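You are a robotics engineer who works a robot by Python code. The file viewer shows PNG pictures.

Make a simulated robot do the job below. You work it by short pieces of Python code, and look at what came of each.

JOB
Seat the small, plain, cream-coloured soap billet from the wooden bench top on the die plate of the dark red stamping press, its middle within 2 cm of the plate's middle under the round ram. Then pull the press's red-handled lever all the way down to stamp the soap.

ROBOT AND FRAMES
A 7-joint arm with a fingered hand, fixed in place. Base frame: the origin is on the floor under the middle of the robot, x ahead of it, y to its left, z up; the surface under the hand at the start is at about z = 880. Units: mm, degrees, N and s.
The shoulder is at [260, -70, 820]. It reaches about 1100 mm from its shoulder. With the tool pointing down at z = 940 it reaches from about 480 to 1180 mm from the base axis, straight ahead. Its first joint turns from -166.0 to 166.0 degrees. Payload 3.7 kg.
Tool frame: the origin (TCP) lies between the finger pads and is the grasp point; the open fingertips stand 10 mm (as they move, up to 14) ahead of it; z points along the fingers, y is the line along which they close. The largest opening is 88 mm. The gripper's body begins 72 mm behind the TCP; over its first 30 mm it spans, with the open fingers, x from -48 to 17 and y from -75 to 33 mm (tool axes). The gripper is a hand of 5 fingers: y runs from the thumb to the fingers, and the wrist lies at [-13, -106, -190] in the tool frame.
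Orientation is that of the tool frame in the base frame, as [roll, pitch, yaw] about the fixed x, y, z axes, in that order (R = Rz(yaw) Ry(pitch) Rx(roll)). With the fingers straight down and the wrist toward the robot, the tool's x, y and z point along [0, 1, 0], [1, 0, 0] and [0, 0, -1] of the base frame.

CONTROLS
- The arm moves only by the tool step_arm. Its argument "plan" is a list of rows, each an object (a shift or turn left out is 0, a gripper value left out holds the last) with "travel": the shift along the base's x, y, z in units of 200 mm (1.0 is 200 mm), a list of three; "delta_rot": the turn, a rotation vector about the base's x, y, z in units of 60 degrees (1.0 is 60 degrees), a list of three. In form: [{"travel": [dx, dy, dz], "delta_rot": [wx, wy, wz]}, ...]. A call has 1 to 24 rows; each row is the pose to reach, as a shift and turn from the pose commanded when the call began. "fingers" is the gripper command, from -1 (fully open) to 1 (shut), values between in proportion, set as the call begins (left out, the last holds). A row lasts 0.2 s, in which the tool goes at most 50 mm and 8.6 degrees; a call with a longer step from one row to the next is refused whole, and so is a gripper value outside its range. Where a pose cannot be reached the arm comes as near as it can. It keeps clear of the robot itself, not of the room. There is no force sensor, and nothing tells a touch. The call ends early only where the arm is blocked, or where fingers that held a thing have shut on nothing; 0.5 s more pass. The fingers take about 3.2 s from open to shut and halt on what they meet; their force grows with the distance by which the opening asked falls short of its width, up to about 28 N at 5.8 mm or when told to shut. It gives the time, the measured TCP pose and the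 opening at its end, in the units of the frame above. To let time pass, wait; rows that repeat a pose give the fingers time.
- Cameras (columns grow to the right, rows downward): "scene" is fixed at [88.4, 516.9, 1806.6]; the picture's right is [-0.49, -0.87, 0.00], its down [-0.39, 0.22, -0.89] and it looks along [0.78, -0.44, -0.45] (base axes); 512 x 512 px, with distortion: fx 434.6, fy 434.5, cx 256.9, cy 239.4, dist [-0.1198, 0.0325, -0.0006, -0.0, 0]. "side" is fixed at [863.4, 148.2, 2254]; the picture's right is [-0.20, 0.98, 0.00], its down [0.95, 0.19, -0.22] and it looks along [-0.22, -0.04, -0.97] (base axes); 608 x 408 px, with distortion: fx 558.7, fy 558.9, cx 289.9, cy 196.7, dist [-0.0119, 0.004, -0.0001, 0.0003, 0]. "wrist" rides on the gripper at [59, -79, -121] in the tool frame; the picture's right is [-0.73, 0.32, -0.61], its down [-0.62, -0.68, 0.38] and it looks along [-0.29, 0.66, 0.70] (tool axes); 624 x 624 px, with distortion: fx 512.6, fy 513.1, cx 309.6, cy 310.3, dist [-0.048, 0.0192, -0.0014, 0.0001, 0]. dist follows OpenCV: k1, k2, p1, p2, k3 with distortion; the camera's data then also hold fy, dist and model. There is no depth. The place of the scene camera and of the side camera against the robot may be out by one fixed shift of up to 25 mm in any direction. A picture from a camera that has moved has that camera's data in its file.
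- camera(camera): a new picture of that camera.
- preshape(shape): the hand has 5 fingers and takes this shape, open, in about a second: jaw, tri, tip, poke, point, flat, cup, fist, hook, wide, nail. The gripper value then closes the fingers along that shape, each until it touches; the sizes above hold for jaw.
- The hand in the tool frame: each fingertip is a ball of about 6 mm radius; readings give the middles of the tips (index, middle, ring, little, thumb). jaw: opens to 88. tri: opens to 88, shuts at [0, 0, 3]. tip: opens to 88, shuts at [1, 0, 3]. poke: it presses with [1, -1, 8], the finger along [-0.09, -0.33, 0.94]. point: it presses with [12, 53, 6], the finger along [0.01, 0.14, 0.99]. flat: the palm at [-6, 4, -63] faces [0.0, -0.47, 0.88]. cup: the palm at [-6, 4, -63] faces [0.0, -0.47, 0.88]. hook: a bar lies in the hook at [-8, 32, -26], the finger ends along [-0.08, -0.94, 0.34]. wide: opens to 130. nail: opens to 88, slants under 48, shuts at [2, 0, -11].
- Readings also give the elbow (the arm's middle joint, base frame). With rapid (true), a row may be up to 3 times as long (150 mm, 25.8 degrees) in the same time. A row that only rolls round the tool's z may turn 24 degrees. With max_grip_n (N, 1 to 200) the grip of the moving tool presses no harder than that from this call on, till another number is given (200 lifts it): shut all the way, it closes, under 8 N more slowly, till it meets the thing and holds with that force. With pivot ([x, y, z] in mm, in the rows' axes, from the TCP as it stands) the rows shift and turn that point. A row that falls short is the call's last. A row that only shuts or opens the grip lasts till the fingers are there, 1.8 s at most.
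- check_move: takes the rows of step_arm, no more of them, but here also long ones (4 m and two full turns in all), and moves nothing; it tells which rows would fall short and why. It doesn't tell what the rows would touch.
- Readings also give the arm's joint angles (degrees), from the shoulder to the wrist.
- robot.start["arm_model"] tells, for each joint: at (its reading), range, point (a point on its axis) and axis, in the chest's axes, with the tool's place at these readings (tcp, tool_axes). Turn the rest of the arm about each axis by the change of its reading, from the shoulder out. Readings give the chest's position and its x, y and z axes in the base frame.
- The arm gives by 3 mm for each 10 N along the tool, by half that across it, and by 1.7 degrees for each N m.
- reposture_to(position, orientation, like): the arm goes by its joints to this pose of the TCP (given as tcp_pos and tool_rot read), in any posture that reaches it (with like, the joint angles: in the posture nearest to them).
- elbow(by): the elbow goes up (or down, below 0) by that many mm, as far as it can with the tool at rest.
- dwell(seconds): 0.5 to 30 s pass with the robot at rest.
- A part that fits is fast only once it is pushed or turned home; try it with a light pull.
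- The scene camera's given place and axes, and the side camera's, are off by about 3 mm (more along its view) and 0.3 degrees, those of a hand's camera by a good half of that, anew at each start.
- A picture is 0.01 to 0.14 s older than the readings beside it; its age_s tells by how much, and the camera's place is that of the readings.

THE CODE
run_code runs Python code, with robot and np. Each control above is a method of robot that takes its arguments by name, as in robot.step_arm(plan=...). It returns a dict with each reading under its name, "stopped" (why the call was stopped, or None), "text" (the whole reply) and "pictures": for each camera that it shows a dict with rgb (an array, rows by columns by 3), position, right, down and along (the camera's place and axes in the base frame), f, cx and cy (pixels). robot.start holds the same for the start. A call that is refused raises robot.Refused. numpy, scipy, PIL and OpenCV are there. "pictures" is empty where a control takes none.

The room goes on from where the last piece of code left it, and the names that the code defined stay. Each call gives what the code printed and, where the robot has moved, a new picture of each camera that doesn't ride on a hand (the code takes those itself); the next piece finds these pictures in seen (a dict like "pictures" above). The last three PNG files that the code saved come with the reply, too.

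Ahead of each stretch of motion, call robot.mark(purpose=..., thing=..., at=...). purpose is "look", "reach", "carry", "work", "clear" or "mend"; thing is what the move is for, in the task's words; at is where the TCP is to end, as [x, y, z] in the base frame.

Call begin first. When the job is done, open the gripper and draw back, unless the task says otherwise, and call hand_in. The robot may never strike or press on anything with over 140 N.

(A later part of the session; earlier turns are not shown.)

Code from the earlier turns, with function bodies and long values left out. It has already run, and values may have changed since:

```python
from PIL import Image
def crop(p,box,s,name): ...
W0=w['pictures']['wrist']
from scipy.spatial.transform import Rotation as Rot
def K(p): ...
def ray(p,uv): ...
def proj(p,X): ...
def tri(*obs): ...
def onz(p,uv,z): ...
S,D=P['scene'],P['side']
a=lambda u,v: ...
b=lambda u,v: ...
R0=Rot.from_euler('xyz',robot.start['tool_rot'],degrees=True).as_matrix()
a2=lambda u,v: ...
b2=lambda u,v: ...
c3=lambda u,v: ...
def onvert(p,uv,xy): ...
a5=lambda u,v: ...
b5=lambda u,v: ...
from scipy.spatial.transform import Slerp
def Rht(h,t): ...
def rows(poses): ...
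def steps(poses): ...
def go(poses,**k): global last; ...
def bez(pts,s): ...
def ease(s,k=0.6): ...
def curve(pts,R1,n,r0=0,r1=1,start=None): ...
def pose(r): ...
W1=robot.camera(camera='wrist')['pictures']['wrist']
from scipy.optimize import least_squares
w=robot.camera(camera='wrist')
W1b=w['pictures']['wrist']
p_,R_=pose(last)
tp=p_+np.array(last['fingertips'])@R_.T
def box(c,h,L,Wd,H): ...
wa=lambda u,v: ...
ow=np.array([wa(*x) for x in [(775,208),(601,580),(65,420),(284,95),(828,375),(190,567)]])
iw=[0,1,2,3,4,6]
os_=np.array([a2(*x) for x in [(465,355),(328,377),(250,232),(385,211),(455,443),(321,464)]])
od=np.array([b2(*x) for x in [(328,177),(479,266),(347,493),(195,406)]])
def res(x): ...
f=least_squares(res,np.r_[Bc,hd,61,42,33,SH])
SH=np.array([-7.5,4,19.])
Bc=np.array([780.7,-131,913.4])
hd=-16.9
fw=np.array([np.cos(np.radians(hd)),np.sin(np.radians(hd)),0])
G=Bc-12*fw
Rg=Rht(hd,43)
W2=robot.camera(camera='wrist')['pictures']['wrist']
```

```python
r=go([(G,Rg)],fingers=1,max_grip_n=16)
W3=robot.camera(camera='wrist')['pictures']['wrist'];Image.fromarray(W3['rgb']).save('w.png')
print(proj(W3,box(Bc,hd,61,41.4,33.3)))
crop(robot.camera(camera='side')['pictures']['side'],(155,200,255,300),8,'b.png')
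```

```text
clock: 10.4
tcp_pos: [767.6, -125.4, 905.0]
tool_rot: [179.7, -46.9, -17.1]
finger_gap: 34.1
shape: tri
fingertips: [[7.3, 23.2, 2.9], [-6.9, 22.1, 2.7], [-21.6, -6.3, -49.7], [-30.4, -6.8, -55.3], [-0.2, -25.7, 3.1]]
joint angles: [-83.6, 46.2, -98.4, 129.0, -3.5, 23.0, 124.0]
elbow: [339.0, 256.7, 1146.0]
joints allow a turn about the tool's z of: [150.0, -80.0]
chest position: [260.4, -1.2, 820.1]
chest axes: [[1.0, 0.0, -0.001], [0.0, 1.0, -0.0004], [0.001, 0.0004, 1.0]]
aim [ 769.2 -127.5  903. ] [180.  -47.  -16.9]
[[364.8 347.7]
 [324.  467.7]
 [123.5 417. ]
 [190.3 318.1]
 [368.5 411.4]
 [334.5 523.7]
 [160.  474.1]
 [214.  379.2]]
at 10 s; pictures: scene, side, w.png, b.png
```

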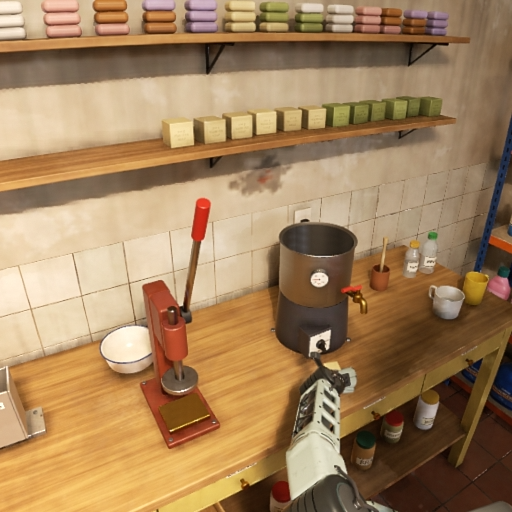

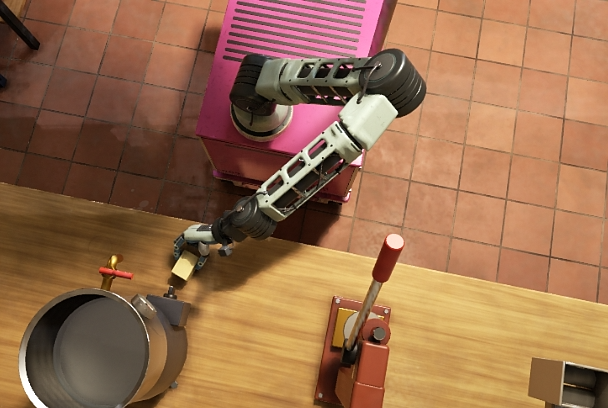

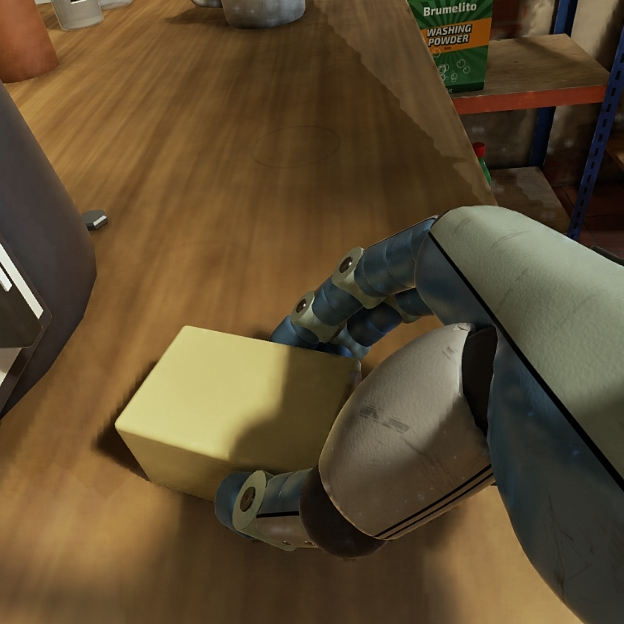

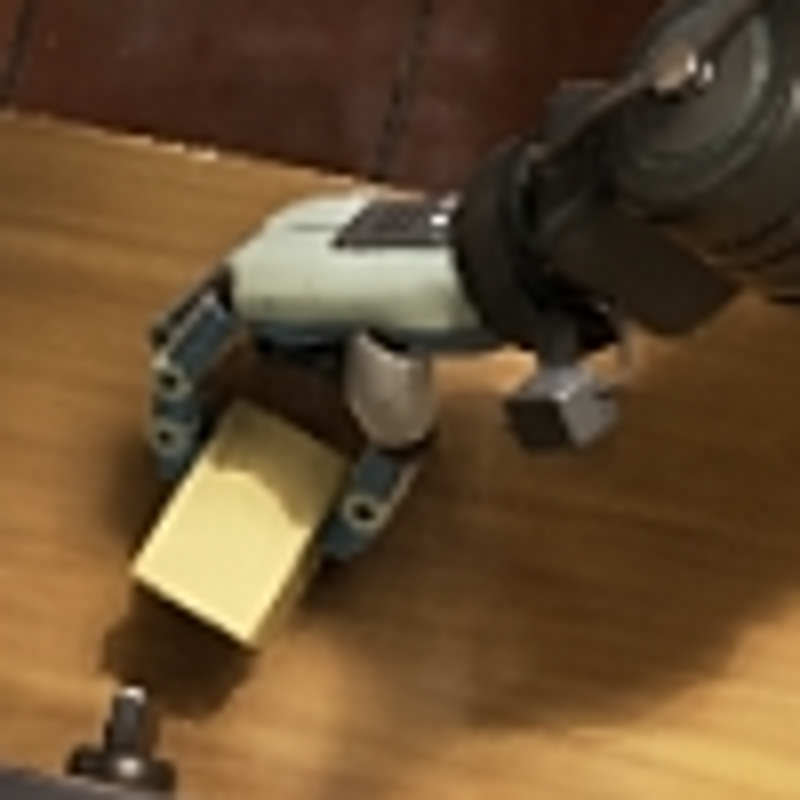

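```python
PC=np.array([844.5,302.6,933])-SH;print(PC)
Rp=Rht(90,43)
prep=np.array([PC[0],PC[1]-125,PC[2]+23+18])
path=curve([G+[-8,2,85],(770,-40,985),(PC[0],70,965),prep],Rp,22,r0=0.08,r1=1)
print(steps(path));ck=robot.check_move(plan=rows(path));print(ck['text'])
if 'every row is in reach' in ck['text']:
    robot.mark(purpose='carry',thing='soap billet',at=[float(PC[0]),float(PC[1]-15),float(PC[2]+24)])
    r=go(path)
    W4=robot.camera(camera='wrist')['pictures']['wrist'];Image.fromarray(W4['rgb']).save('w.png')
    crop(robot.camera(camera='scene')['pictures']['scene'],(140,300,320,460),5,'a.png')
    crop(robot.camera(camera='side')['pictures']['side'],(240,260,400,400),5,'b.png')
```

```text
[852.  298.6 914. ]
(np.float64(23.91774076955028), np.float64(6.853011792375799))
every row is in reach
fingertips at the last pose, as now bent (base frame): [[874.0, 181.0, 959.0], [874.0, 172.0, 949.0], [845.0, 124.0, 975.0], [844.0, 114.0, 972.0], [825.0, 177.0, 954.0]]
clock: 17.1
tcp_pos: [850.1, 173.4, 955.7]
tool_rot: [179.9, -46.6, 89.9]
finger_gap: 33.3
shape: tri
fingertips: [[7.0, 22.9, 3.6], [-6.9, 21.7, 2.9], [-20.6, -3.5, -54.7], [-30.7, -5.4, -58.8], [0.8, -26.7, 3.6]]
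joint angles: [-72.8, 31.0, -80.9, 113.3, 99.0, 57.6, -39.4]
elbow: [373.9, 154.3, 1216.4]
joints allow a turn about the tool's z of: [180.0, -150.0]
chest position: [260.5, -1.3, 820.1]
chest axes: [[1.0, 0.0, -0.0011], [0.0, 1.0, -0.0002], [0.0011, 0.0002, 1.0]]
aim [852.  173.6 955. ] [-180.  -47.   90.]
at 17 s; pictures: scene, side, w.png, a.png, b.png
```

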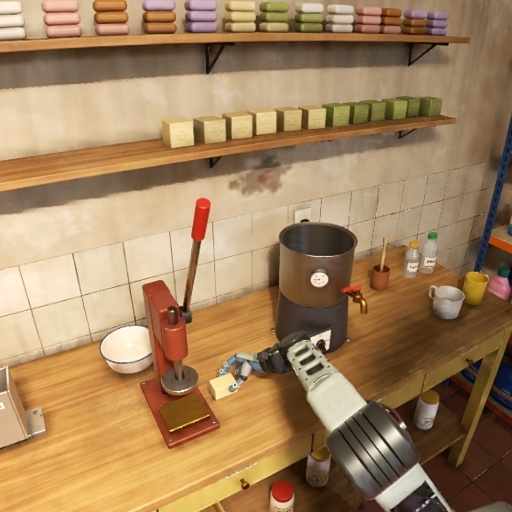

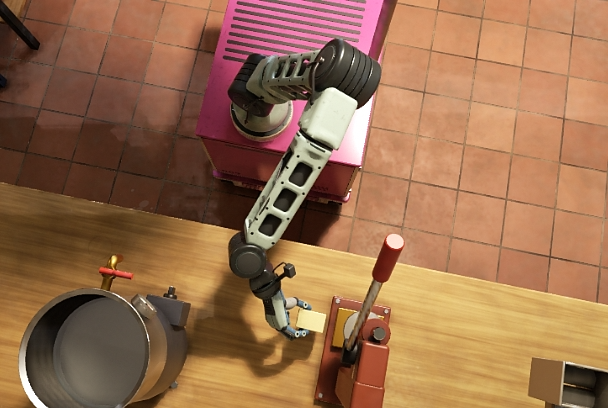

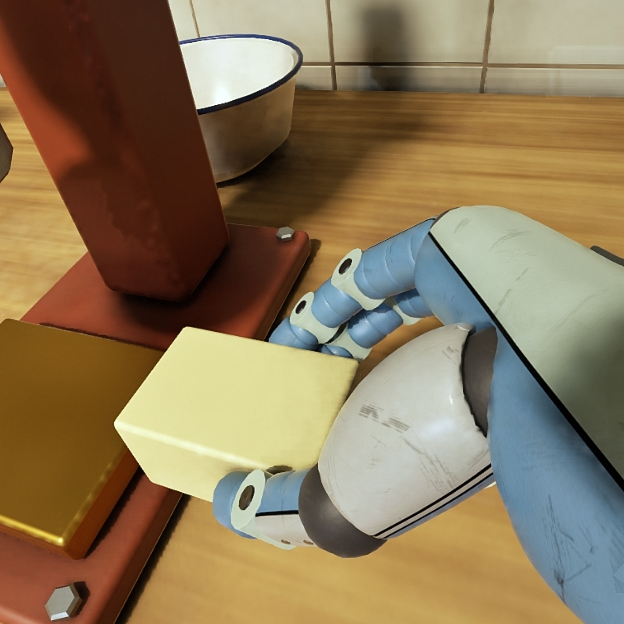

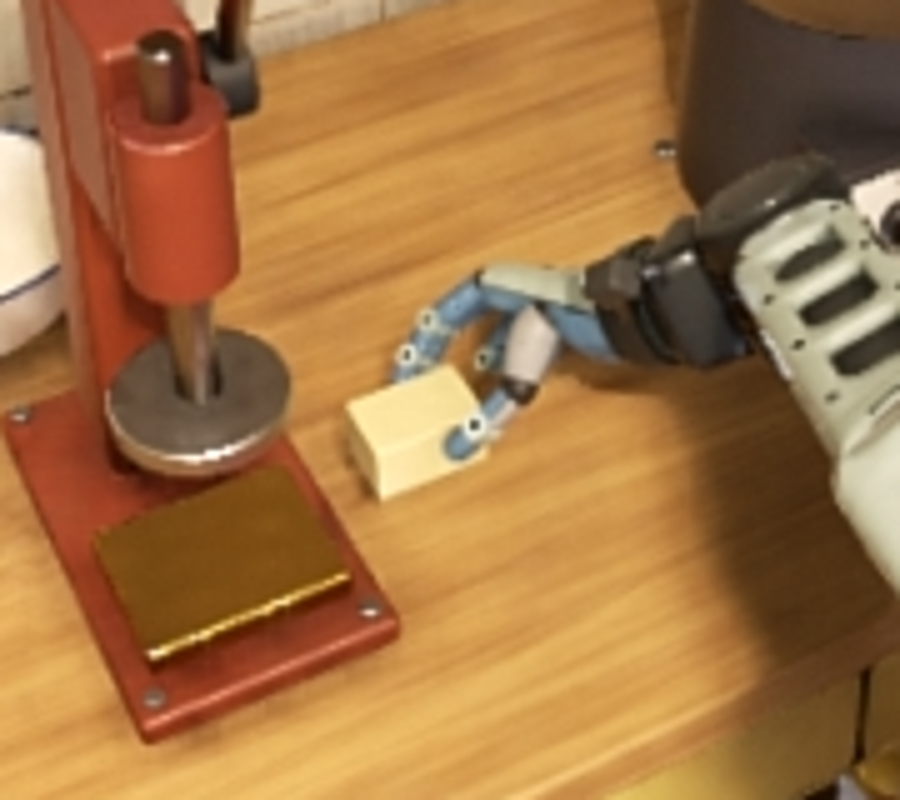

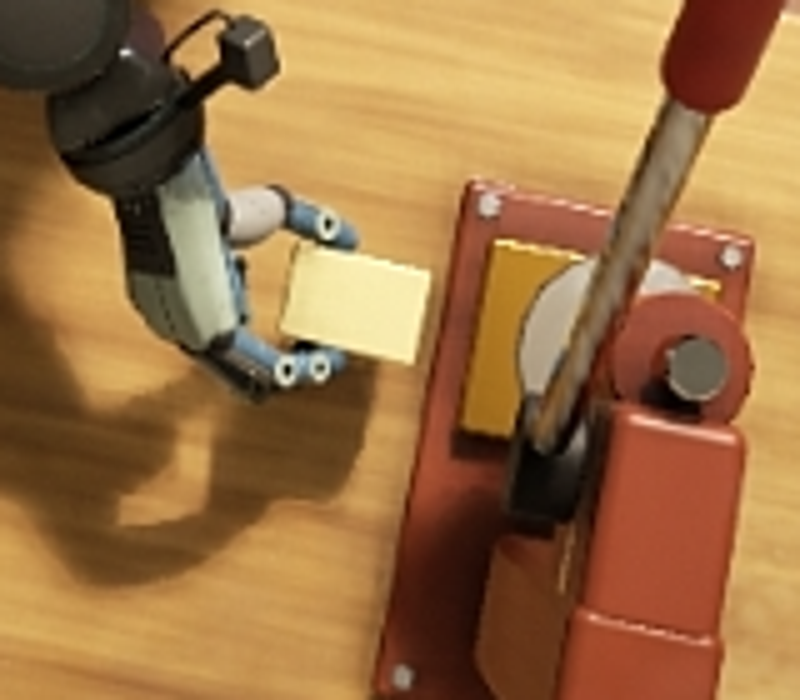

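```python
sa=lambda u,v:(140+u/5-.5,300+v/5-.5)
sb=lambda u,v:(240+u/5-.5,260+v/5-.5)
ow=np.array([(359,360),(113,425),(185,325),(153,483)]);iw=[0,2,3,6]
os_=np.array([sa(*x) for x in [(450,363),(373,447),(344,404),(381,501)]])
od=np.array([sb(*x) for x in [(279,333),(299,243),(433,269),(413,363)]])
def res(x):
    B=box(x[:3],x[3],61,41.4,33.3);sh=x[4:7]
    return np.r_[(proj(W4,B[iw])-ow).ravel()/1.0,(proj(S,B[iw]+sh)-os_).ravel()/.5,(proj(D,B[:4]+sh)-od).ravel()/.3,(sh-SH)/5]
f=least_squares(res,np.r_[850,190,963,90,SH]);print(f.x,f.fun)
Bh=f.x[:3]
pl=box(PC,90,106,88,15)
print(proj(W4,pl)); print(proj(W4,[np.array([785.3,246.4,920.5])-SH]))
print('plate FR', onz(W4,(66,543),914),'BL',onz(W4,(5,319),914),pl[:4])
p_,R_=pose(last)
print('billet in tool',R_.T@(Bh-p_),Bh-p_)
# ram disc's lower rim in the tool frame at the placing pose
Tp=p_+(PC+[0,0,33.3]-Bh);print(Tp)
for ang in range(-60,61,15):
    X=PC+[44*np.sin(np.radians(ang)),-44*np.cos(np.radians(ang)),97]
    print(ang,R_.T@(X-Tp),R_.T@(X-Tp-[0,0,5]))
rim=np.array([PC+[44*np.sin(t),-44*np.cos(t),z] for z in (97,112) for t in np.radians(range(0,120,15))]);print(proj(W4,rim))
print('knuckle',R_.T@(tri((S,sa(480,277)),(D,sb(228,337)))[0]-f.x[4:]-p_),'thumb',R_.T@(tri((S,sa(527,322)),(D,sb(235,217)))[0]-f.x[4:]-p_))
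```

```text
[846.5 188.  962.3  89.   -4.1   3.2  22. ] [ 0.4 -0.5  0.8  0.9 -0.2  0.3 -1.1 -0.8  0.7 -0.7  1.8  2.6  0.4 -1.3
 -0.1 -0.4  0.2  0.4  0.1 -1.5  0.   1.2  0.8  0.8  0.7 -0.2  0.6]
[[ 192.3  346.5]
 [  74.3  530.1]
 [-126.   455.9]
 [  18.1  311.9]
 [ 200.9  367.6]
 [  92.   547.2]
 [-101.9  473.9]
 [  31.8  331.6]]
[[ 70.7 589.7]]
plate FR [803.3 245.6 914. ] BL [889.8 355.  914. ] [[896.  245.6 914. ]
 [808.  245.6 914. ]
 [808.  351.6 914. ]
 [896.  351.6 914. ]]
billet in tool [14.8 -3.7  6. ] [-3.6 14.6  6.6]
[855.6 284.  940.7]
-60 [ 45.9 -41.6 -53.8] [ 42.3 -41.6 -50.4]
-45 [ 39.7 -34.6 -60.4] [ 36.1 -34.6 -57. ]
-30 [ 34.9 -25.5 -65.5] [ 31.3 -25.5 -62.1]
-15 [ 31.9 -14.8 -68.7] [ 28.3 -14.8 -65.2]
0 [ 30.9  -3.4 -69.7] [ 27.2  -3.4 -66.3]
15 [ 31.9   7.9 -68.6] [ 28.3   7.9 -65.1]
30 [ 35.   18.5 -65.4] [ 31.3  18.5 -61.9]
45 [ 39.8  27.6 -60.3] [ 36.1  27.6 -56.8]
60 [ 46.   34.6 -53.6] [ 42.4  34.6 -50.2]
[[ -3.7 221.5]
 [ 20.4 198.9]
 [ 33.4 179.3]
 [ 35.9 163.6]
 [ 29.4 152.1]
 [ 15.2 144.9]
 [ -5.3 141.7]
 [-30.8 142.5]
 [-34.  172.9]
 [ -6.4 151.5]
 [  9.  133.3]
 [ 13.1 119.1]
 [  7.3 109. ]
 [ -6.9 102.9]
 [-28.  100.7]
 [-54.6 102.2]]
knuckle [ 11.4  22.7 -62.5] thumb [ 12.6 -26.  -70.4]
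at 17 s; pictures: none, as the robot has not moved
```

```python
PC=np.array([848.5,299.7,912.]);SH=np.array([-4.2,3.2,21.])
T=np.array([853.8,285,937.])
robot.mark(purpose='carry',thing='soap billet',at=list(map(float,T)))
path=[(np.array(p,float),Rp) for p in [(852.3,184,954),(852.7,203,952),(853,225,949.5),(853.4,247,947.5),(853.8,265,946),(853.8,277,944.5),(853.8,283,942.5),(853.8,285,939.5),T]]
r=go(path)
W5=robot.camera(camera='wrist')['pictures']['wrist'];Image.fromarray(W5['rgb']).save('w.png')
crop(robot.camera(camera='scene')['pictures']['scene'],(140,330,270,460),7,'a.png')
crop(robot.camera(camera='side')['pictures']['side'],(270,260,400,400),6,'b.png')
```

```text
clock: 19.1
tcp_pos: [854.5, 285.3, 938.8]
tool_rot: [179.7, -46.9, 89.9]
finger_gap: 33.3
shape: tri
fingertips: [[7.0, 22.9, 3.6], [-6.9, 21.7, 2.9], [-20.6, -3.5, -54.7], [-30.7, -5.4, -58.8], [0.8, -26.7, 3.6]]
joint angles: [-78.6, 36.3, -77.1, 108.9, 104.0, 50.5, -33.2]
elbow: [355.8, 199.4, 1190.0]
joints allow a turn about the tool's z of: [180.0, -160.0]
chest position: [260.4, -1.1, 820.1]
chest axes: [[1.0, 0.0001, -0.0009], [-0.0001, 1.0, -0.0004], [0.0009, 0.0004, 1.0]]
aim [853.8 285.  937. ] [180. -47.  90.]
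at 19 s; pictures: scene, side, w.png, a.png, b.png
```

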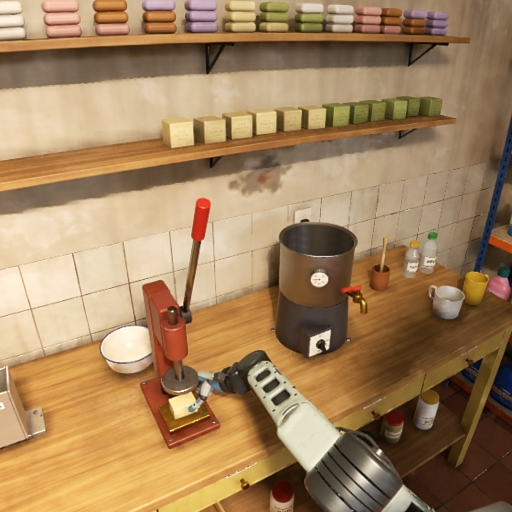

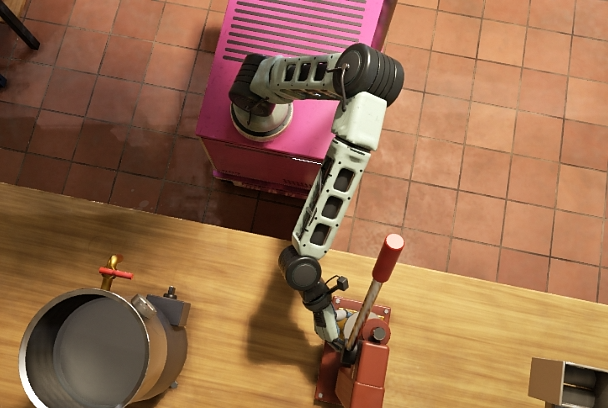

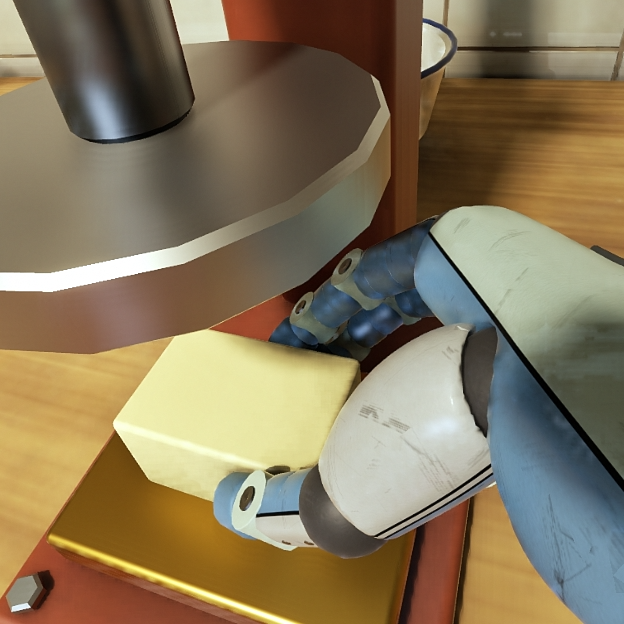

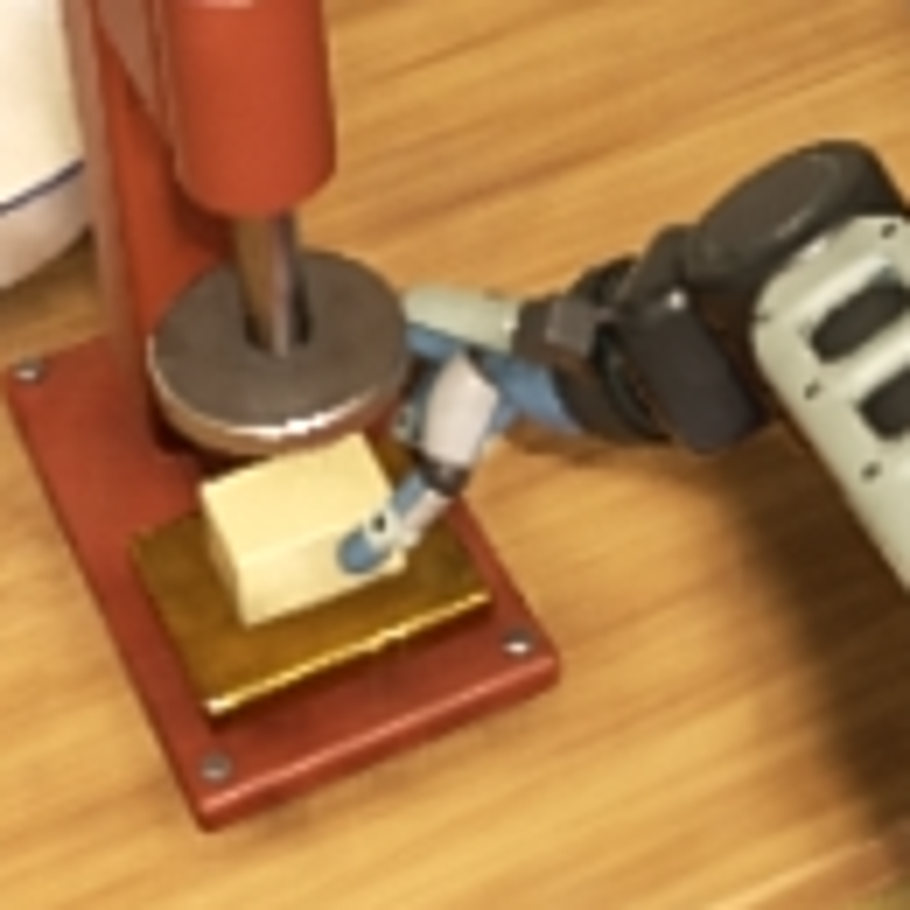

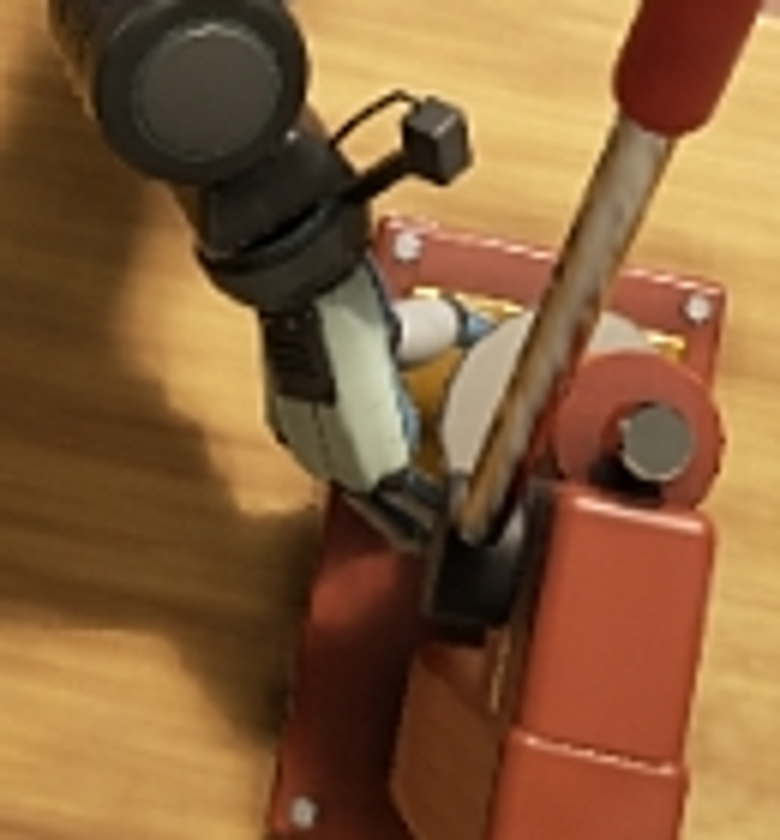

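```python
s7=lambda u,v:(140+u/7-.5,330+v/7-.5)
for z in (910,912,914):
    print(z,'FL',onz(W5,(48,536),z),'right edge',onz(W5,(403,570),z),'FR(W4)',onz(W4,(66,543),z),'BL(W4)',onz(W4,(5,319),z))
bt=np.array([onz(S,s7(*uv),933+33.3) for uv in [(361,431),(238,548)]]);print('billet middle vs plate',bt.mean(0)-[844.2,302.6,933])
AM=robot.start['arm_model'];CH=np.array([260.5,-1.3,820.])
def fk(q):
    R=np.eye(3);t=np.zeros(3);pts=[]
    for i in range(7):
        p=np.array(AM['point'][i]);axx=np.array(AM['axis'][i]);pts.append(R@p+t+CH)
        Ri=Rot.from_rotvec(axx/np.linalg.norm(axx)*np.radians(q[i]-AM['at'][i])).as_matrix()
        t=t+R@(p-Ri@p);R=R@Ri
    return R@np.array(AM['tcp'])+t+CH,R@np.array(AM['tool_axes']).T,pts
print(fk(last['joint angles'])[0])
lo,hi=np.array(AM['range']).T
def ik(p,R,q0):
    def rr(q):
        a_,b_,_=fk(q);return np.r_[a_-p,200*Rot.from_matrix(b_@R.T).as_rotvec(),0.05*(q-q0)]
    f=least_squares(rr,np.clip(q0,lo+.1,hi-.1),bounds=(lo,hi));return f.x,np.linalg.norm(f.fun[:6])
HT=np.array([730,259.9,1528.7])-SH
hubside=tri((S,(165+300/14-.5,270+640/14-.5)),(D,(330+278/14-.5,320+445/14-.5)));print('hub',hubside)
HUB=np.array([888.5,260,1188.])-SH
print(HT,HUB,np.linalg.norm(HT-HUB),np.degrees(np.arctan2(HUB[0]-HT[0],HT[2]-HUB[2])))
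def lever(phi,beta=37,r=335,off=(-8,0,-15)):
    ph,be=np.radians([phi,beta]);u=np.array([-np.sin(ph),0,np.cos(ph)]);n=np.array([np.cos(ph),0,np.sin(ph)]);Y=np.array([0,1.,0])
    z=np.cos(be)*Y-np.sin(be)*n;R=np.array([u,np.cross(z,u),z]).T
    return HUB+r*u-R@np.array(off,float),R
for beta in (15,25,37):
    q=np.array(last['joint angles']);print('beta',beta)
    p1,R1=lever(25,beta)
    for p,R in curve([(850,120,950),(760,100,1400),p1],R1,15): q,e=ik(p,R,q)
    for phi in range(25,130,10):
        p,R=lever(phi,beta);q,e=ik(p,R,q);pts=fk(q)[2]
        if phi%20==5: print(phi,q,round(e,1),'elbow',pts[3],'wrist',pts[5])
print('bench edge',onz(D,(400,261),901)-SH,onz(D,(100,203),901)-SH)
```

```text
910 FL [803.7 355.3 910. ] right edge [826.1 245.4 910. ] FR(W4) [804.1 248.5 910. ] BL(W4) [892.7 360.6 910. ]
912 FL [803.3 353.8 912. ] right edge [825.4 245.2 912. ] FR(W4) [803.7 247.1 912. ] BL(W4) [891.2 357.8 912. ]
914 FL [802.9 352.2 914. ] right edge [824.7 245.1 914. ] FR(W4) [803.3 245.6 914. ] BL(W4) [889.8 355.  914. ]
billet middle vs plate [ 5.6 -2.6 33.3]
[852.4 284.2 942.1]
hub (array([ 885.5,  260.8, 1191. ]), array([3.8, 3.8]))
[ 734.2  256.7 1507.7] [ 892.7  256.8 1167. ] 375.7642212877645 24.948728113412322
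beta 15
25 [-79.3  15.5 -84.7  68.8 108.7  67.9  -6.4] 0.0 elbow [ 323.7   47.1 1269.1] wrist [ 701.4   60.5 1442.3]
45 [-110.4   27.4 -123.1   94.2  127.4   82.8  -33.6] 0.0 elbow [ 224.2  122.9 1245.3] wrist [ 618.8   60.5 1360.3]
65 [-116.3   37.1 -129.5  114.3  138.    98.3  -58.9] 0.0 elbow [ 172.6  176.2 1208.6] wrist [ 569.2   60.5 1254.9]
85 [-113.6   41.7 -122.8  129.1  143.9  115.   -86.9] 0.0 elbow [ 173.9  211.4 1184. ] wrist [ 558.6   60.5 1138.9]
105 [-108.9   21.7  -99.5  136.1  125.8  115.  -140.2] 0.1 elbow [ 244.2   99.5 1256.4] wrist [ 588.3   60.5 1026.4]
125 [ -67.4   21.2  -56.2  132.4  112.1  115.  -172. ] 20.1 elbow [ 364.2   91.3 1247.1] wrist [652.5  61.4 949.1]
beta 25
25 [-62.4  18.1 -72.3  60.4 109.8  79.4  -2.2] 0.0 elbow [ 367.1   49.8 1260. ] wrist [ 733.1   53.6 1457.1]
45 [-79.1  -9.2 -51.4  87.6  87.3  53.8 -40.4] 0.1 elbow [ 281.8 -125.2 1285.3] wrist [ 643.6   53.6 1385. ]
65 [-79.2 -20.5 -41.5 108.9  94.8  46.5 -79.5] 0.0 elbow [ 261.1 -207.7 1268.6] wrist [ 584.    53.6 1286.6]
85 [ -78.3  -21.3  -42.2  125.3  105.5   54.6 -118.1] 0.0 elbow [ 257.9 -214.7 1266.4] wrist [ 561.7   53.6 1173.8]
105 [ -77.3   -9.3  -51.3  134.8  108.6   75.7 -150.4] 0.0 elbow [ 279.9 -126.8 1285.2] wrist [ 579.3   53.6 1060.1]
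125 [ -80.7   25.8  -73.3  134.6  114.4  115.  -172. ] 1.3 elbow [ 333.1  133.3 1235.4] wrist [634.6  53.8 960.5]
beta 37
25 [-45.7  23.7 -62.4  47.1 115.2  92.    4.2] 0.0 elbow [ 429.    49.9 1240. ] wrist [ 771.8   53.4 1475.2]
45 [-72.3  -0.9 -54.6  78.5  85.5  72.8 -32.3] 0.1 elbow [ 296.5  -65.5 1287.4] wrist [ 673.8   53.4 1415.2]
65 [-73.8 -16.2 -40.3 101.6  79.   55.5 -63.9] 0.0 elbow [ 257.3 -173.9 1277.5] wrist [ 602.1   53.4 1325.3]
85 [ -75.2  -21.2  -38.8  119.8   87.5   50.  -101.7] 0.0 elbow [ 248.9 -211.2 1267.4] wrist [ 565.4   53.4 1216.4]
105 [ -75.1  -14.9  -45.1  132.2   99.2   58.6 -142. ] 0.0 elbow [ 264.1 -167.4 1278.9] wrist [ 568.3   53.4 1101.4]
125 [ -90.2   14.3  -77.6  135.9  108.8   91.8 -172. ] 0.3 elbow [ 299.5   52.8 1270.4] wrist [610.4  53.4 994.5]
bench edge [665.4 376.  880. ] [ 671.3 -376.   880. ]
at 19 s; pictures: none, as the robot has not moved
```

```python
pL,RL=lever(25,37,332,(-12,3,52));print(pL)
out=[(np.array(p,float),Rp) for p in [(853.8,277,938.5),(853.8,257,943),(853.5,228,952),(852,195,969)]]
n=19;sl=Slerp([0,1],Rot.from_matrix([Rp,RL]))
ctrl=[out[-1][0],(845,95,1040),(800,110,1400),pL]
ss=np.linspace(0,1,400);pp=np.array([bez(ctrl,s) for s in ss]);L=np.r_[0,np.cumsum(np.linalg.norm(np.diff(pp,axis=0),axis=1))]
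sp=np.array([1]*15+[.85,.65,.42,.2]);fr=np.cumsum(sp)/sp.sum()
path=out+[(bez(ctrl,np.interp(f_*L[-1],L,ss)),sl(min(f_,1)).as_matrix()) for f_ in fr]
print(steps(path));print(np.array([p for p,_ in path]))
ck=robot.check_move(plan=rows(path));print(ck['text'])
ck2=robot.check_move(plan=rows(path[2::2]+[lever(ph,37,332,(-12,16,-38)) for ph in range(25,126,10)]));print(ck2['text'])
if 'every row is in reach' in ck['text'] and 'every row is in reach' in ck2['text']:
    robot.mark(purpose='clear',thing='soap billet',at=list(map(float,T)))
    go([(T,Rp)],fingers=-0.45)
    robot.mark(purpose='reach',thing="press's red-handled lever",at=list(map(float,pL)))
    go(path)
    crop(robot.camera(camera='scene')['pictures']['scene'],(140,330,270,460),7,'a.png')
    W6=robot.camera(camera='wrist')['pictures']['wrist'];Image.fromarray(W6['rgb']).save('w.png')
```

```text
[ 773.5  213.5 1491. ]
(np.float64(37.151715976519846), np.float64(3.218677193747982))
[[ 853.8  277.   938.5]
 [ 853.8  257.   943. ]
 [ 853.5  228.   952. ]
 [ 852.   195.   969. ]
 [ 849.5  172.3  992.5]
 [ 846.2  156.5 1021.2]
 [ 842.5  145.4 1052. ]
 [ 838.5  137.6 1083.7]
 [ 834.4  132.3 1116. ]
 [ 830.1  129.1 1148.5]
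 [ 825.8  127.6 1181.1]
 [ 821.3  127.7 1213.8]
 [ 816.7  129.2 1246.4]
 [ 812.   132.3 1278.8]
 [ 807.1  136.8 1311.1]
 [ 802.2  143.  1343.1]
 [ 797.   151.  1374.6]
 [ 791.7  161.1 1405.6]
 [ 786.2  173.8 1435.4]
 [ 781.2  187.2 1459.5]
 [ 777.3  199.6 1476.5]
 [ 774.8  208.7 1486.6]
 [ 773.5  213.5 1491. ]]
every row is in reach
fingertips at the last pose, as now bent (base frame): [[784.0, 231.0, 1505.0], [789.0, 230.0, 1493.0], [808.0, 168.0, 1486.0], [814.0, 164.0, 1477.0], [751.0, 201.0, 1483.0]]
every row is in reach
fingertips at the last pose, as now bent (base frame): [[615.0, 295.0, 951.0], [627.0, 294.0, 959.0], [630.0, 232.0, 978.0], [637.0, 228.0, 985.0], [643.0, 265.0, 922.0]]
clock: 20.4
tcp_pos: [853.0, 285.8, 937.3]
tool_rot: [179.9, -46.8, 89.9]
finger_gap: 65.0
shape: tri
fingertips: [[8.2, 38.5, 2.5], [-7.1, 38.5, 3.0], [-21.1, -6.4, -50.0], [-31.0, -5.9, -53.7], [0.0, -39.6, 3.6]]
joint angles: [-78.6, 36.4, -77.1, 109.1, 104.1, 50.5, -33.2]
elbow: [355.8, 199.4, 1190.0]
joints allow a turn about the tool's z of: [180.0, -160.0]
chest position: [260.5, -1.1, 820.1]
chest axes: [[1.0, 0.0, -0.0011], [0.0, 1.0, -0.0004], [0.0011, 0.0004, 1.0]]
aim [853.8 285.  937. ] [180. -47.  90.]
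clock: 25.6
tcp_pos: [772.8, 213.1, 1493.5]
tool_rot: [127.2, -65.1, 179.6]
finger_gap: 65.0
shape: tri
fingertips: [[8.2, 38.5, 2.5], [-7.1, 38.5, 3.0], [-20.8, -5.9, -47.3], [-30.0, -6.7, -52.0], [0.0, -39.6, 3.6]]
joint angles: [-26.4, 28.2, -53.1, 31.9, 121.2, 94.2, 11.7]
elbow: [493.9, 5.9, 1217.6]
joints allow a turn about the tool's z of: [10.0, -50.0]
chest position: [260.6, -1.5, 820.1]
chest axes: [[1.0, 0.0, -0.0012], [0.0, 1.0, 0.0], [0.0012, 0.0, 1.0]]
aim [ 773.5  213.5 1491. ] [127. -65. 180.]
at 26 s; pictures: scene, side, a.png, w.png
```

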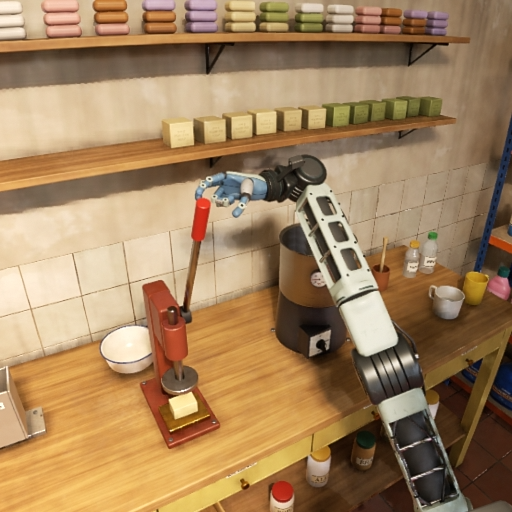

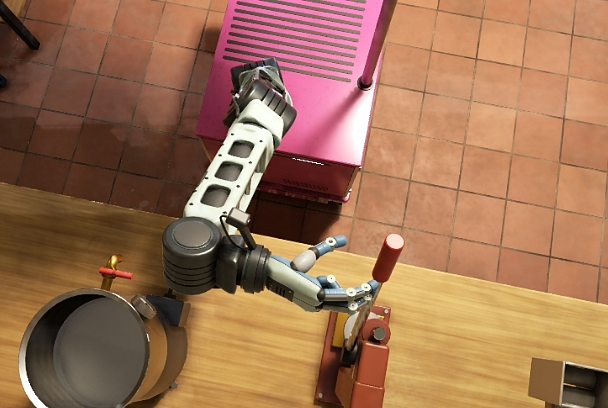

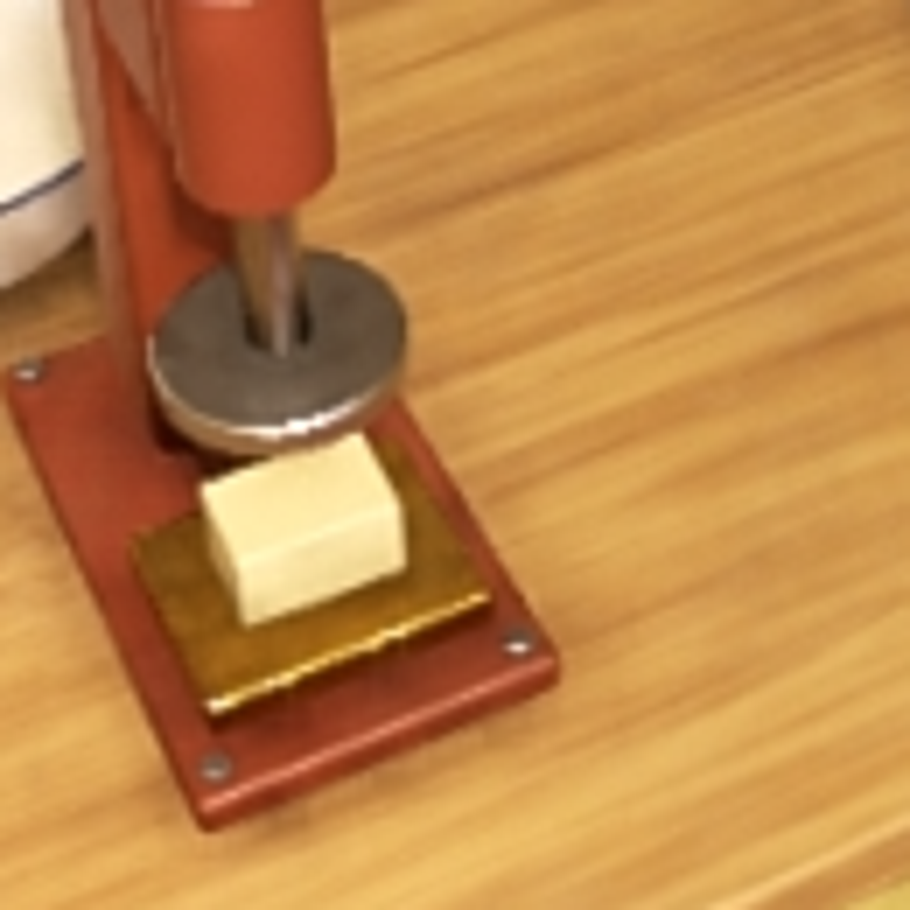

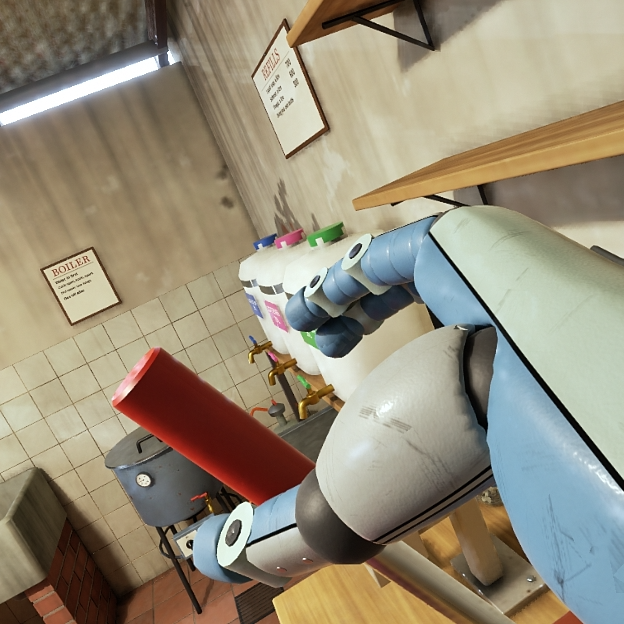

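```python
last=robot.preshape(shape='hook');print(last['text'])
W7=robot.camera(camera='wrist')['pictures']['wrist'];Image.fromarray(W7['rgb']).save('w.png')
S7=robot.camera(camera='scene')['pictures']['scene'];D7=robot.camera(camera='side')['pictures']['side']
crop(S7,(180,150,290,260),8,'a.png');crop(D7,(260,215,420,335),6,'b.png')
print(proj(W7,[HT,HUB+(HT-HUB)*288/376,HUB+(HT-HUB)*.5]))
def shf(p): 
    q=dict(p);q['position']=p['position']-SH;return q
print(tri((W6,(136,377)),(shf(S),a(374,92)),(shf(D),b(630,128))))
```

```text
clock: 27.2
tcp_pos: [773.2, 213.1, 1493.2]
tool_rot: [127.2, -65.1, 179.6]
finger_gap: 40.3
shape: hook
fingertips: [[7.2, 28.0, -13.3], [-8.7, 32.3, -7.5], [-22.7, 28.3, -11.8], [-39.9, 21.8, -24.2], [40.4, 40.7, -34.5]]
joint angles: [-26.5, 28.2, -53.1, 32.0, 121.2, 94.2, 11.7]
elbow: [493.9, 5.9, 1217.6]
chest position: [260.6, -1.5, 820.0]
chest axes: [[1.0, 0.0, -0.0012], [0.0, 1.0, 0.0], [0.0012, 0.0, 1.0]]
[[149.7 391.5]
 [325.6 515.4]
 [476.8 619.8]]
(array([ 732.8,  257.2, 1511.5]), array([3.4, 3.2, 2.5]))
at 27 s; pictures: scene, side, w.png, a.png, b.png
```

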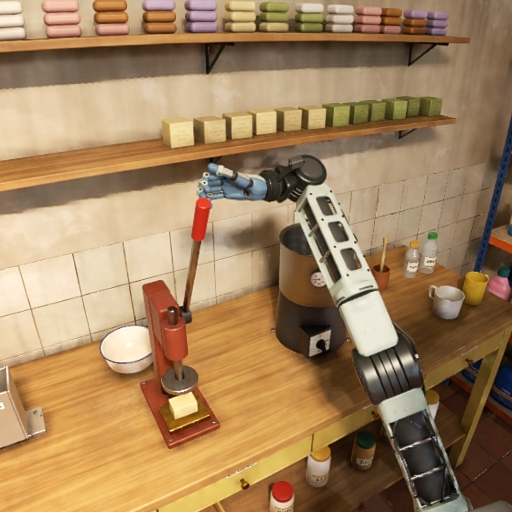

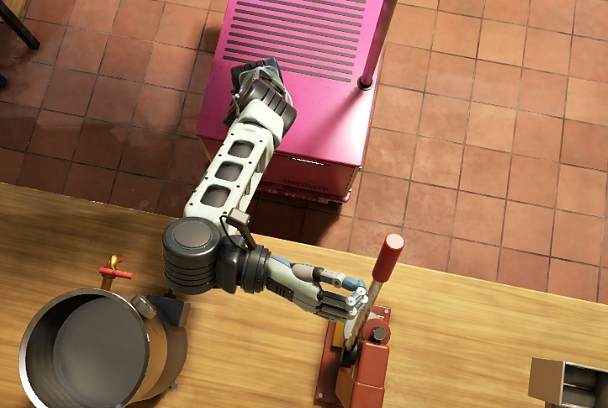

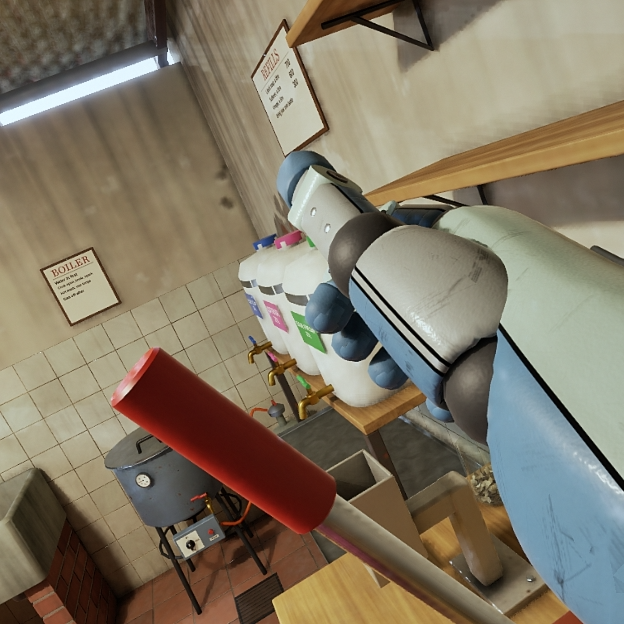

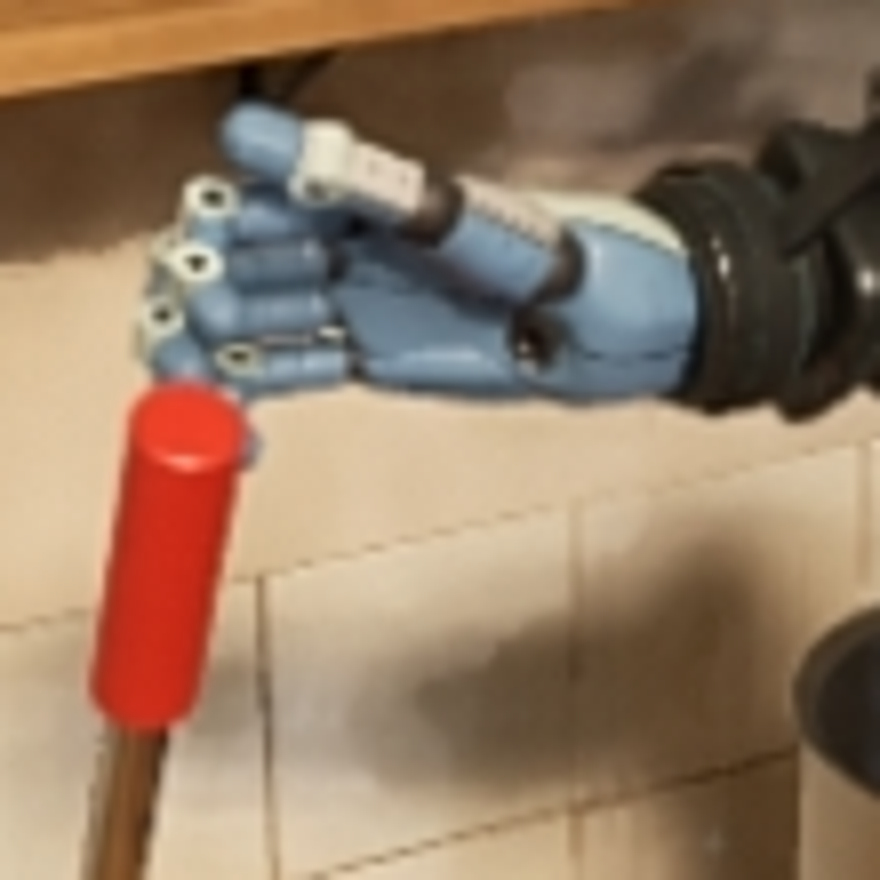

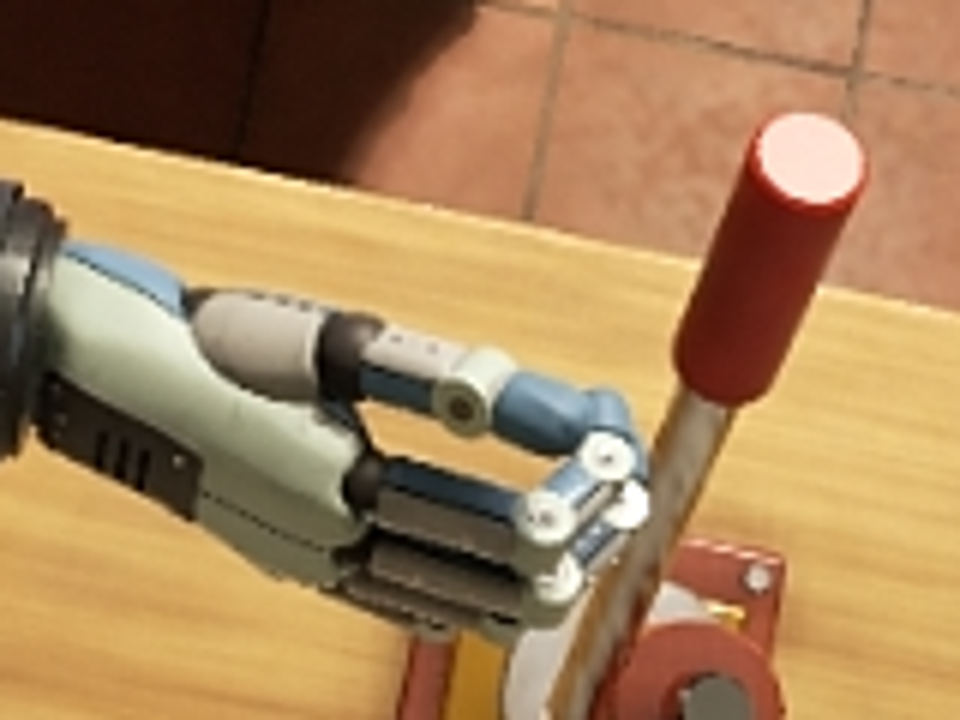

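```python
s8=lambda u,v:(180+u/8-.5,150+v/8-.5)
d6=lambda u,v:(260+u/6-.5,215+v/6-.5)
p_,R_=pose(last);tp=p_+np.array(last['fingertips'])@R_.T
F={'iPIP':((210,196),(543,516)),'iDIP':((198,261),(607,456)),'ttip':((250,133),(572,422)),'tMCP':((430,210),(350,355)),'tIP':((325,160),(478,388)),'itip':((213,312),(605,412)),'iMCP':((352,215),(366,480)),'tCMC':((555,265),(210,315))}
XX={k:tri((S,s8(*v[0])),(D,d6(*v[1]))) for k,v in F.items()}
print('shift',XX['ttip'][0]-tp[4],XX['itip'][0]-tp[0])
sh2=(XX['ttip'][0]-tp[4]+XX['itip'][0]-tp[0])/2
for k,(X,e) in XX.items(): print(k,R_.T@(X-sh2-p_),e)
print('top',R_.T@(np.array([730,259.9,1528.7])-sh2-p_),'bot',R_.T@(np.array([766.3,260.4,1448.4])-sh2-p_))
print(proj(W7,tp))
print(proj(W7,[np.array([730,259.9,1528.7])-sh2,np.array([766.3,260.4,1448.4])-sh2]))
def ony(p,uv,y):
    o,d=ray(p,uv);return o+d*(y-o[1])/d[1]
for y in (253,256,259):
    X=ony(W7,(135,377),y);X2=ony(W7,(490,620),y);print(y,X,X2,R_.T@(X-p_),R_.T@(X2-p_))
print('dia',np.linalg.norm(onz(D,d6(748,160),1525)-onz(D,d6(868,180),1525)))
print(R_.T@(W7['position']-p_))
```

```text
shift [-5.   4.  14.8] [-4.6  6.9 15.3]
iPIP [ 13.7  47.2 -39.8] [0.6 0.6]
iDIP [ 12.   39.3 -19.8] [1.3 1.3]
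ttip [ 40.3  39.6 -35.5] [2.2 2.2]
tMCP [ 20.7   0.5 -61.6] [0.5 0.5]
tIP [ 33.9  23.4 -46.2] [1.1 1.1]
itip [  7.3  29.1 -12.3] [0.4 0.4]
iMCP [  4.   21.2 -66.2] [0.3 0.3]
tCMC [  6.2 -27.2 -79.5] [0.7 0.7]
top [34.8  3.7 48.7] bot [-53.3   3.5  49.8]
[[332.8 312.6]
 [359.4 340.1]
 [394.4 369.9]
 [454.6 405.4]
 [310.2 179.2]]
[[143.5 377.8]
 [321.5 507.2]]
253 [ 732.6  253.  1515.5] [ 818.2  253.  1336.9] [37.5  1.9 48.3] [-160.6    4.2   47.3]
256 [ 732.2  256.  1514.9] [ 819.2  256.  1333.4] [37.1  3.2 51. ] [-164.2    5.5   50. ]
259 [ 731.8  259.  1514.4] [ 820.2  259.  1329.9] [36.8  4.5 53.8] [-167.8    6.9   52.8]
dia 26.493658238269177
[  59.1  -78.9 -120.3]
at 27 s; pictures: none, as the robot has not moved
```

```python
from scipy.interpolate import CubicSpline
HUB=np.array([893.,256,1170])+[0.4,0.2,-1.8];LL=379.;ph0=24.9
offs=[(33,1,45),(26,-4,33),(19,-9,17),(14,-11,-1),(11.5,-9,-18),(11,-4,-31),(11,2,-38),(11,7.5,-41.2),(11,10,-42)]
path=[lever(ph0,37,LL,o) for o in offs];OFF=offs[-1]
print(steps(path));ck=robot.check_move(plan=rows(path+[lever(ph,37,LL,OFF) for ph in range(30,126,8)]));print(ck['text'])
ck=robot.check_move(plan=rows(path))
if 'every row is in reach' in ck['text']:
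    robot.mark(purpose='reach',thing="press's red-handled lever",at=list(map(float,path[-1][0])))
    go(path)
    W8=robot.camera(camera='wrist')['pictures']['wrist'];Image.fromarray(W8['rgb']).save('w.png')
    S8=robot.camera(camera='scene')['pictures']['scene'];D8=robot.camera(camera='side')['pictures']['side']
    crop(S8,(160,160,270,270),8,'a.png');crop(D8,(300,190,440,300),7,'b.png')
```

```text
(np.float64(18.788294228055943), np.float64(0.0999999999999994))
every row is in reach
fingertips at the last pose, as now bent (base frame): [[562.0, 291.0, 991.0], [576.0, 298.0, 998.0], [589.0, 292.0, 1004.0], [603.0, 278.0, 1014.0], [521.0, 281.0, 996.0]]
clock: 30.1
tcp_pos: [706.1, 285.0, 1489.1]
tool_rot: [127.1, -65.1, 179.7]
finger_gap: 40.3
shape: hook
fingertips: [[6.8, 28.5, -14.1], [-9.3, 31.7, -8.5], [-22.8, 25.7, -13.2], [-38.7, 17.6, -25.6], [40.5, 39.9, -34.9]]
joint angles: [-51.7, 19.6, -61.4, 49.2, 108.8, 88.3, 4.7]
elbow: [395.0, 43.8, 1255.9]
joints allow a turn about the tool's z of: [40.0, -80.0]
chest position: [260.5, -1.4, 820.1]
chest axes: [[1.0, 0.0, -0.0011], [0.0, 1.0, -0.0001], [0.0011, 0.0001, 1.0]]
aim [ 708.3  283.7 1488. ] [ 127.   -65.1 -180. ]
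at 30 s; pictures: scene, side, w.png, a.png, b.png
```

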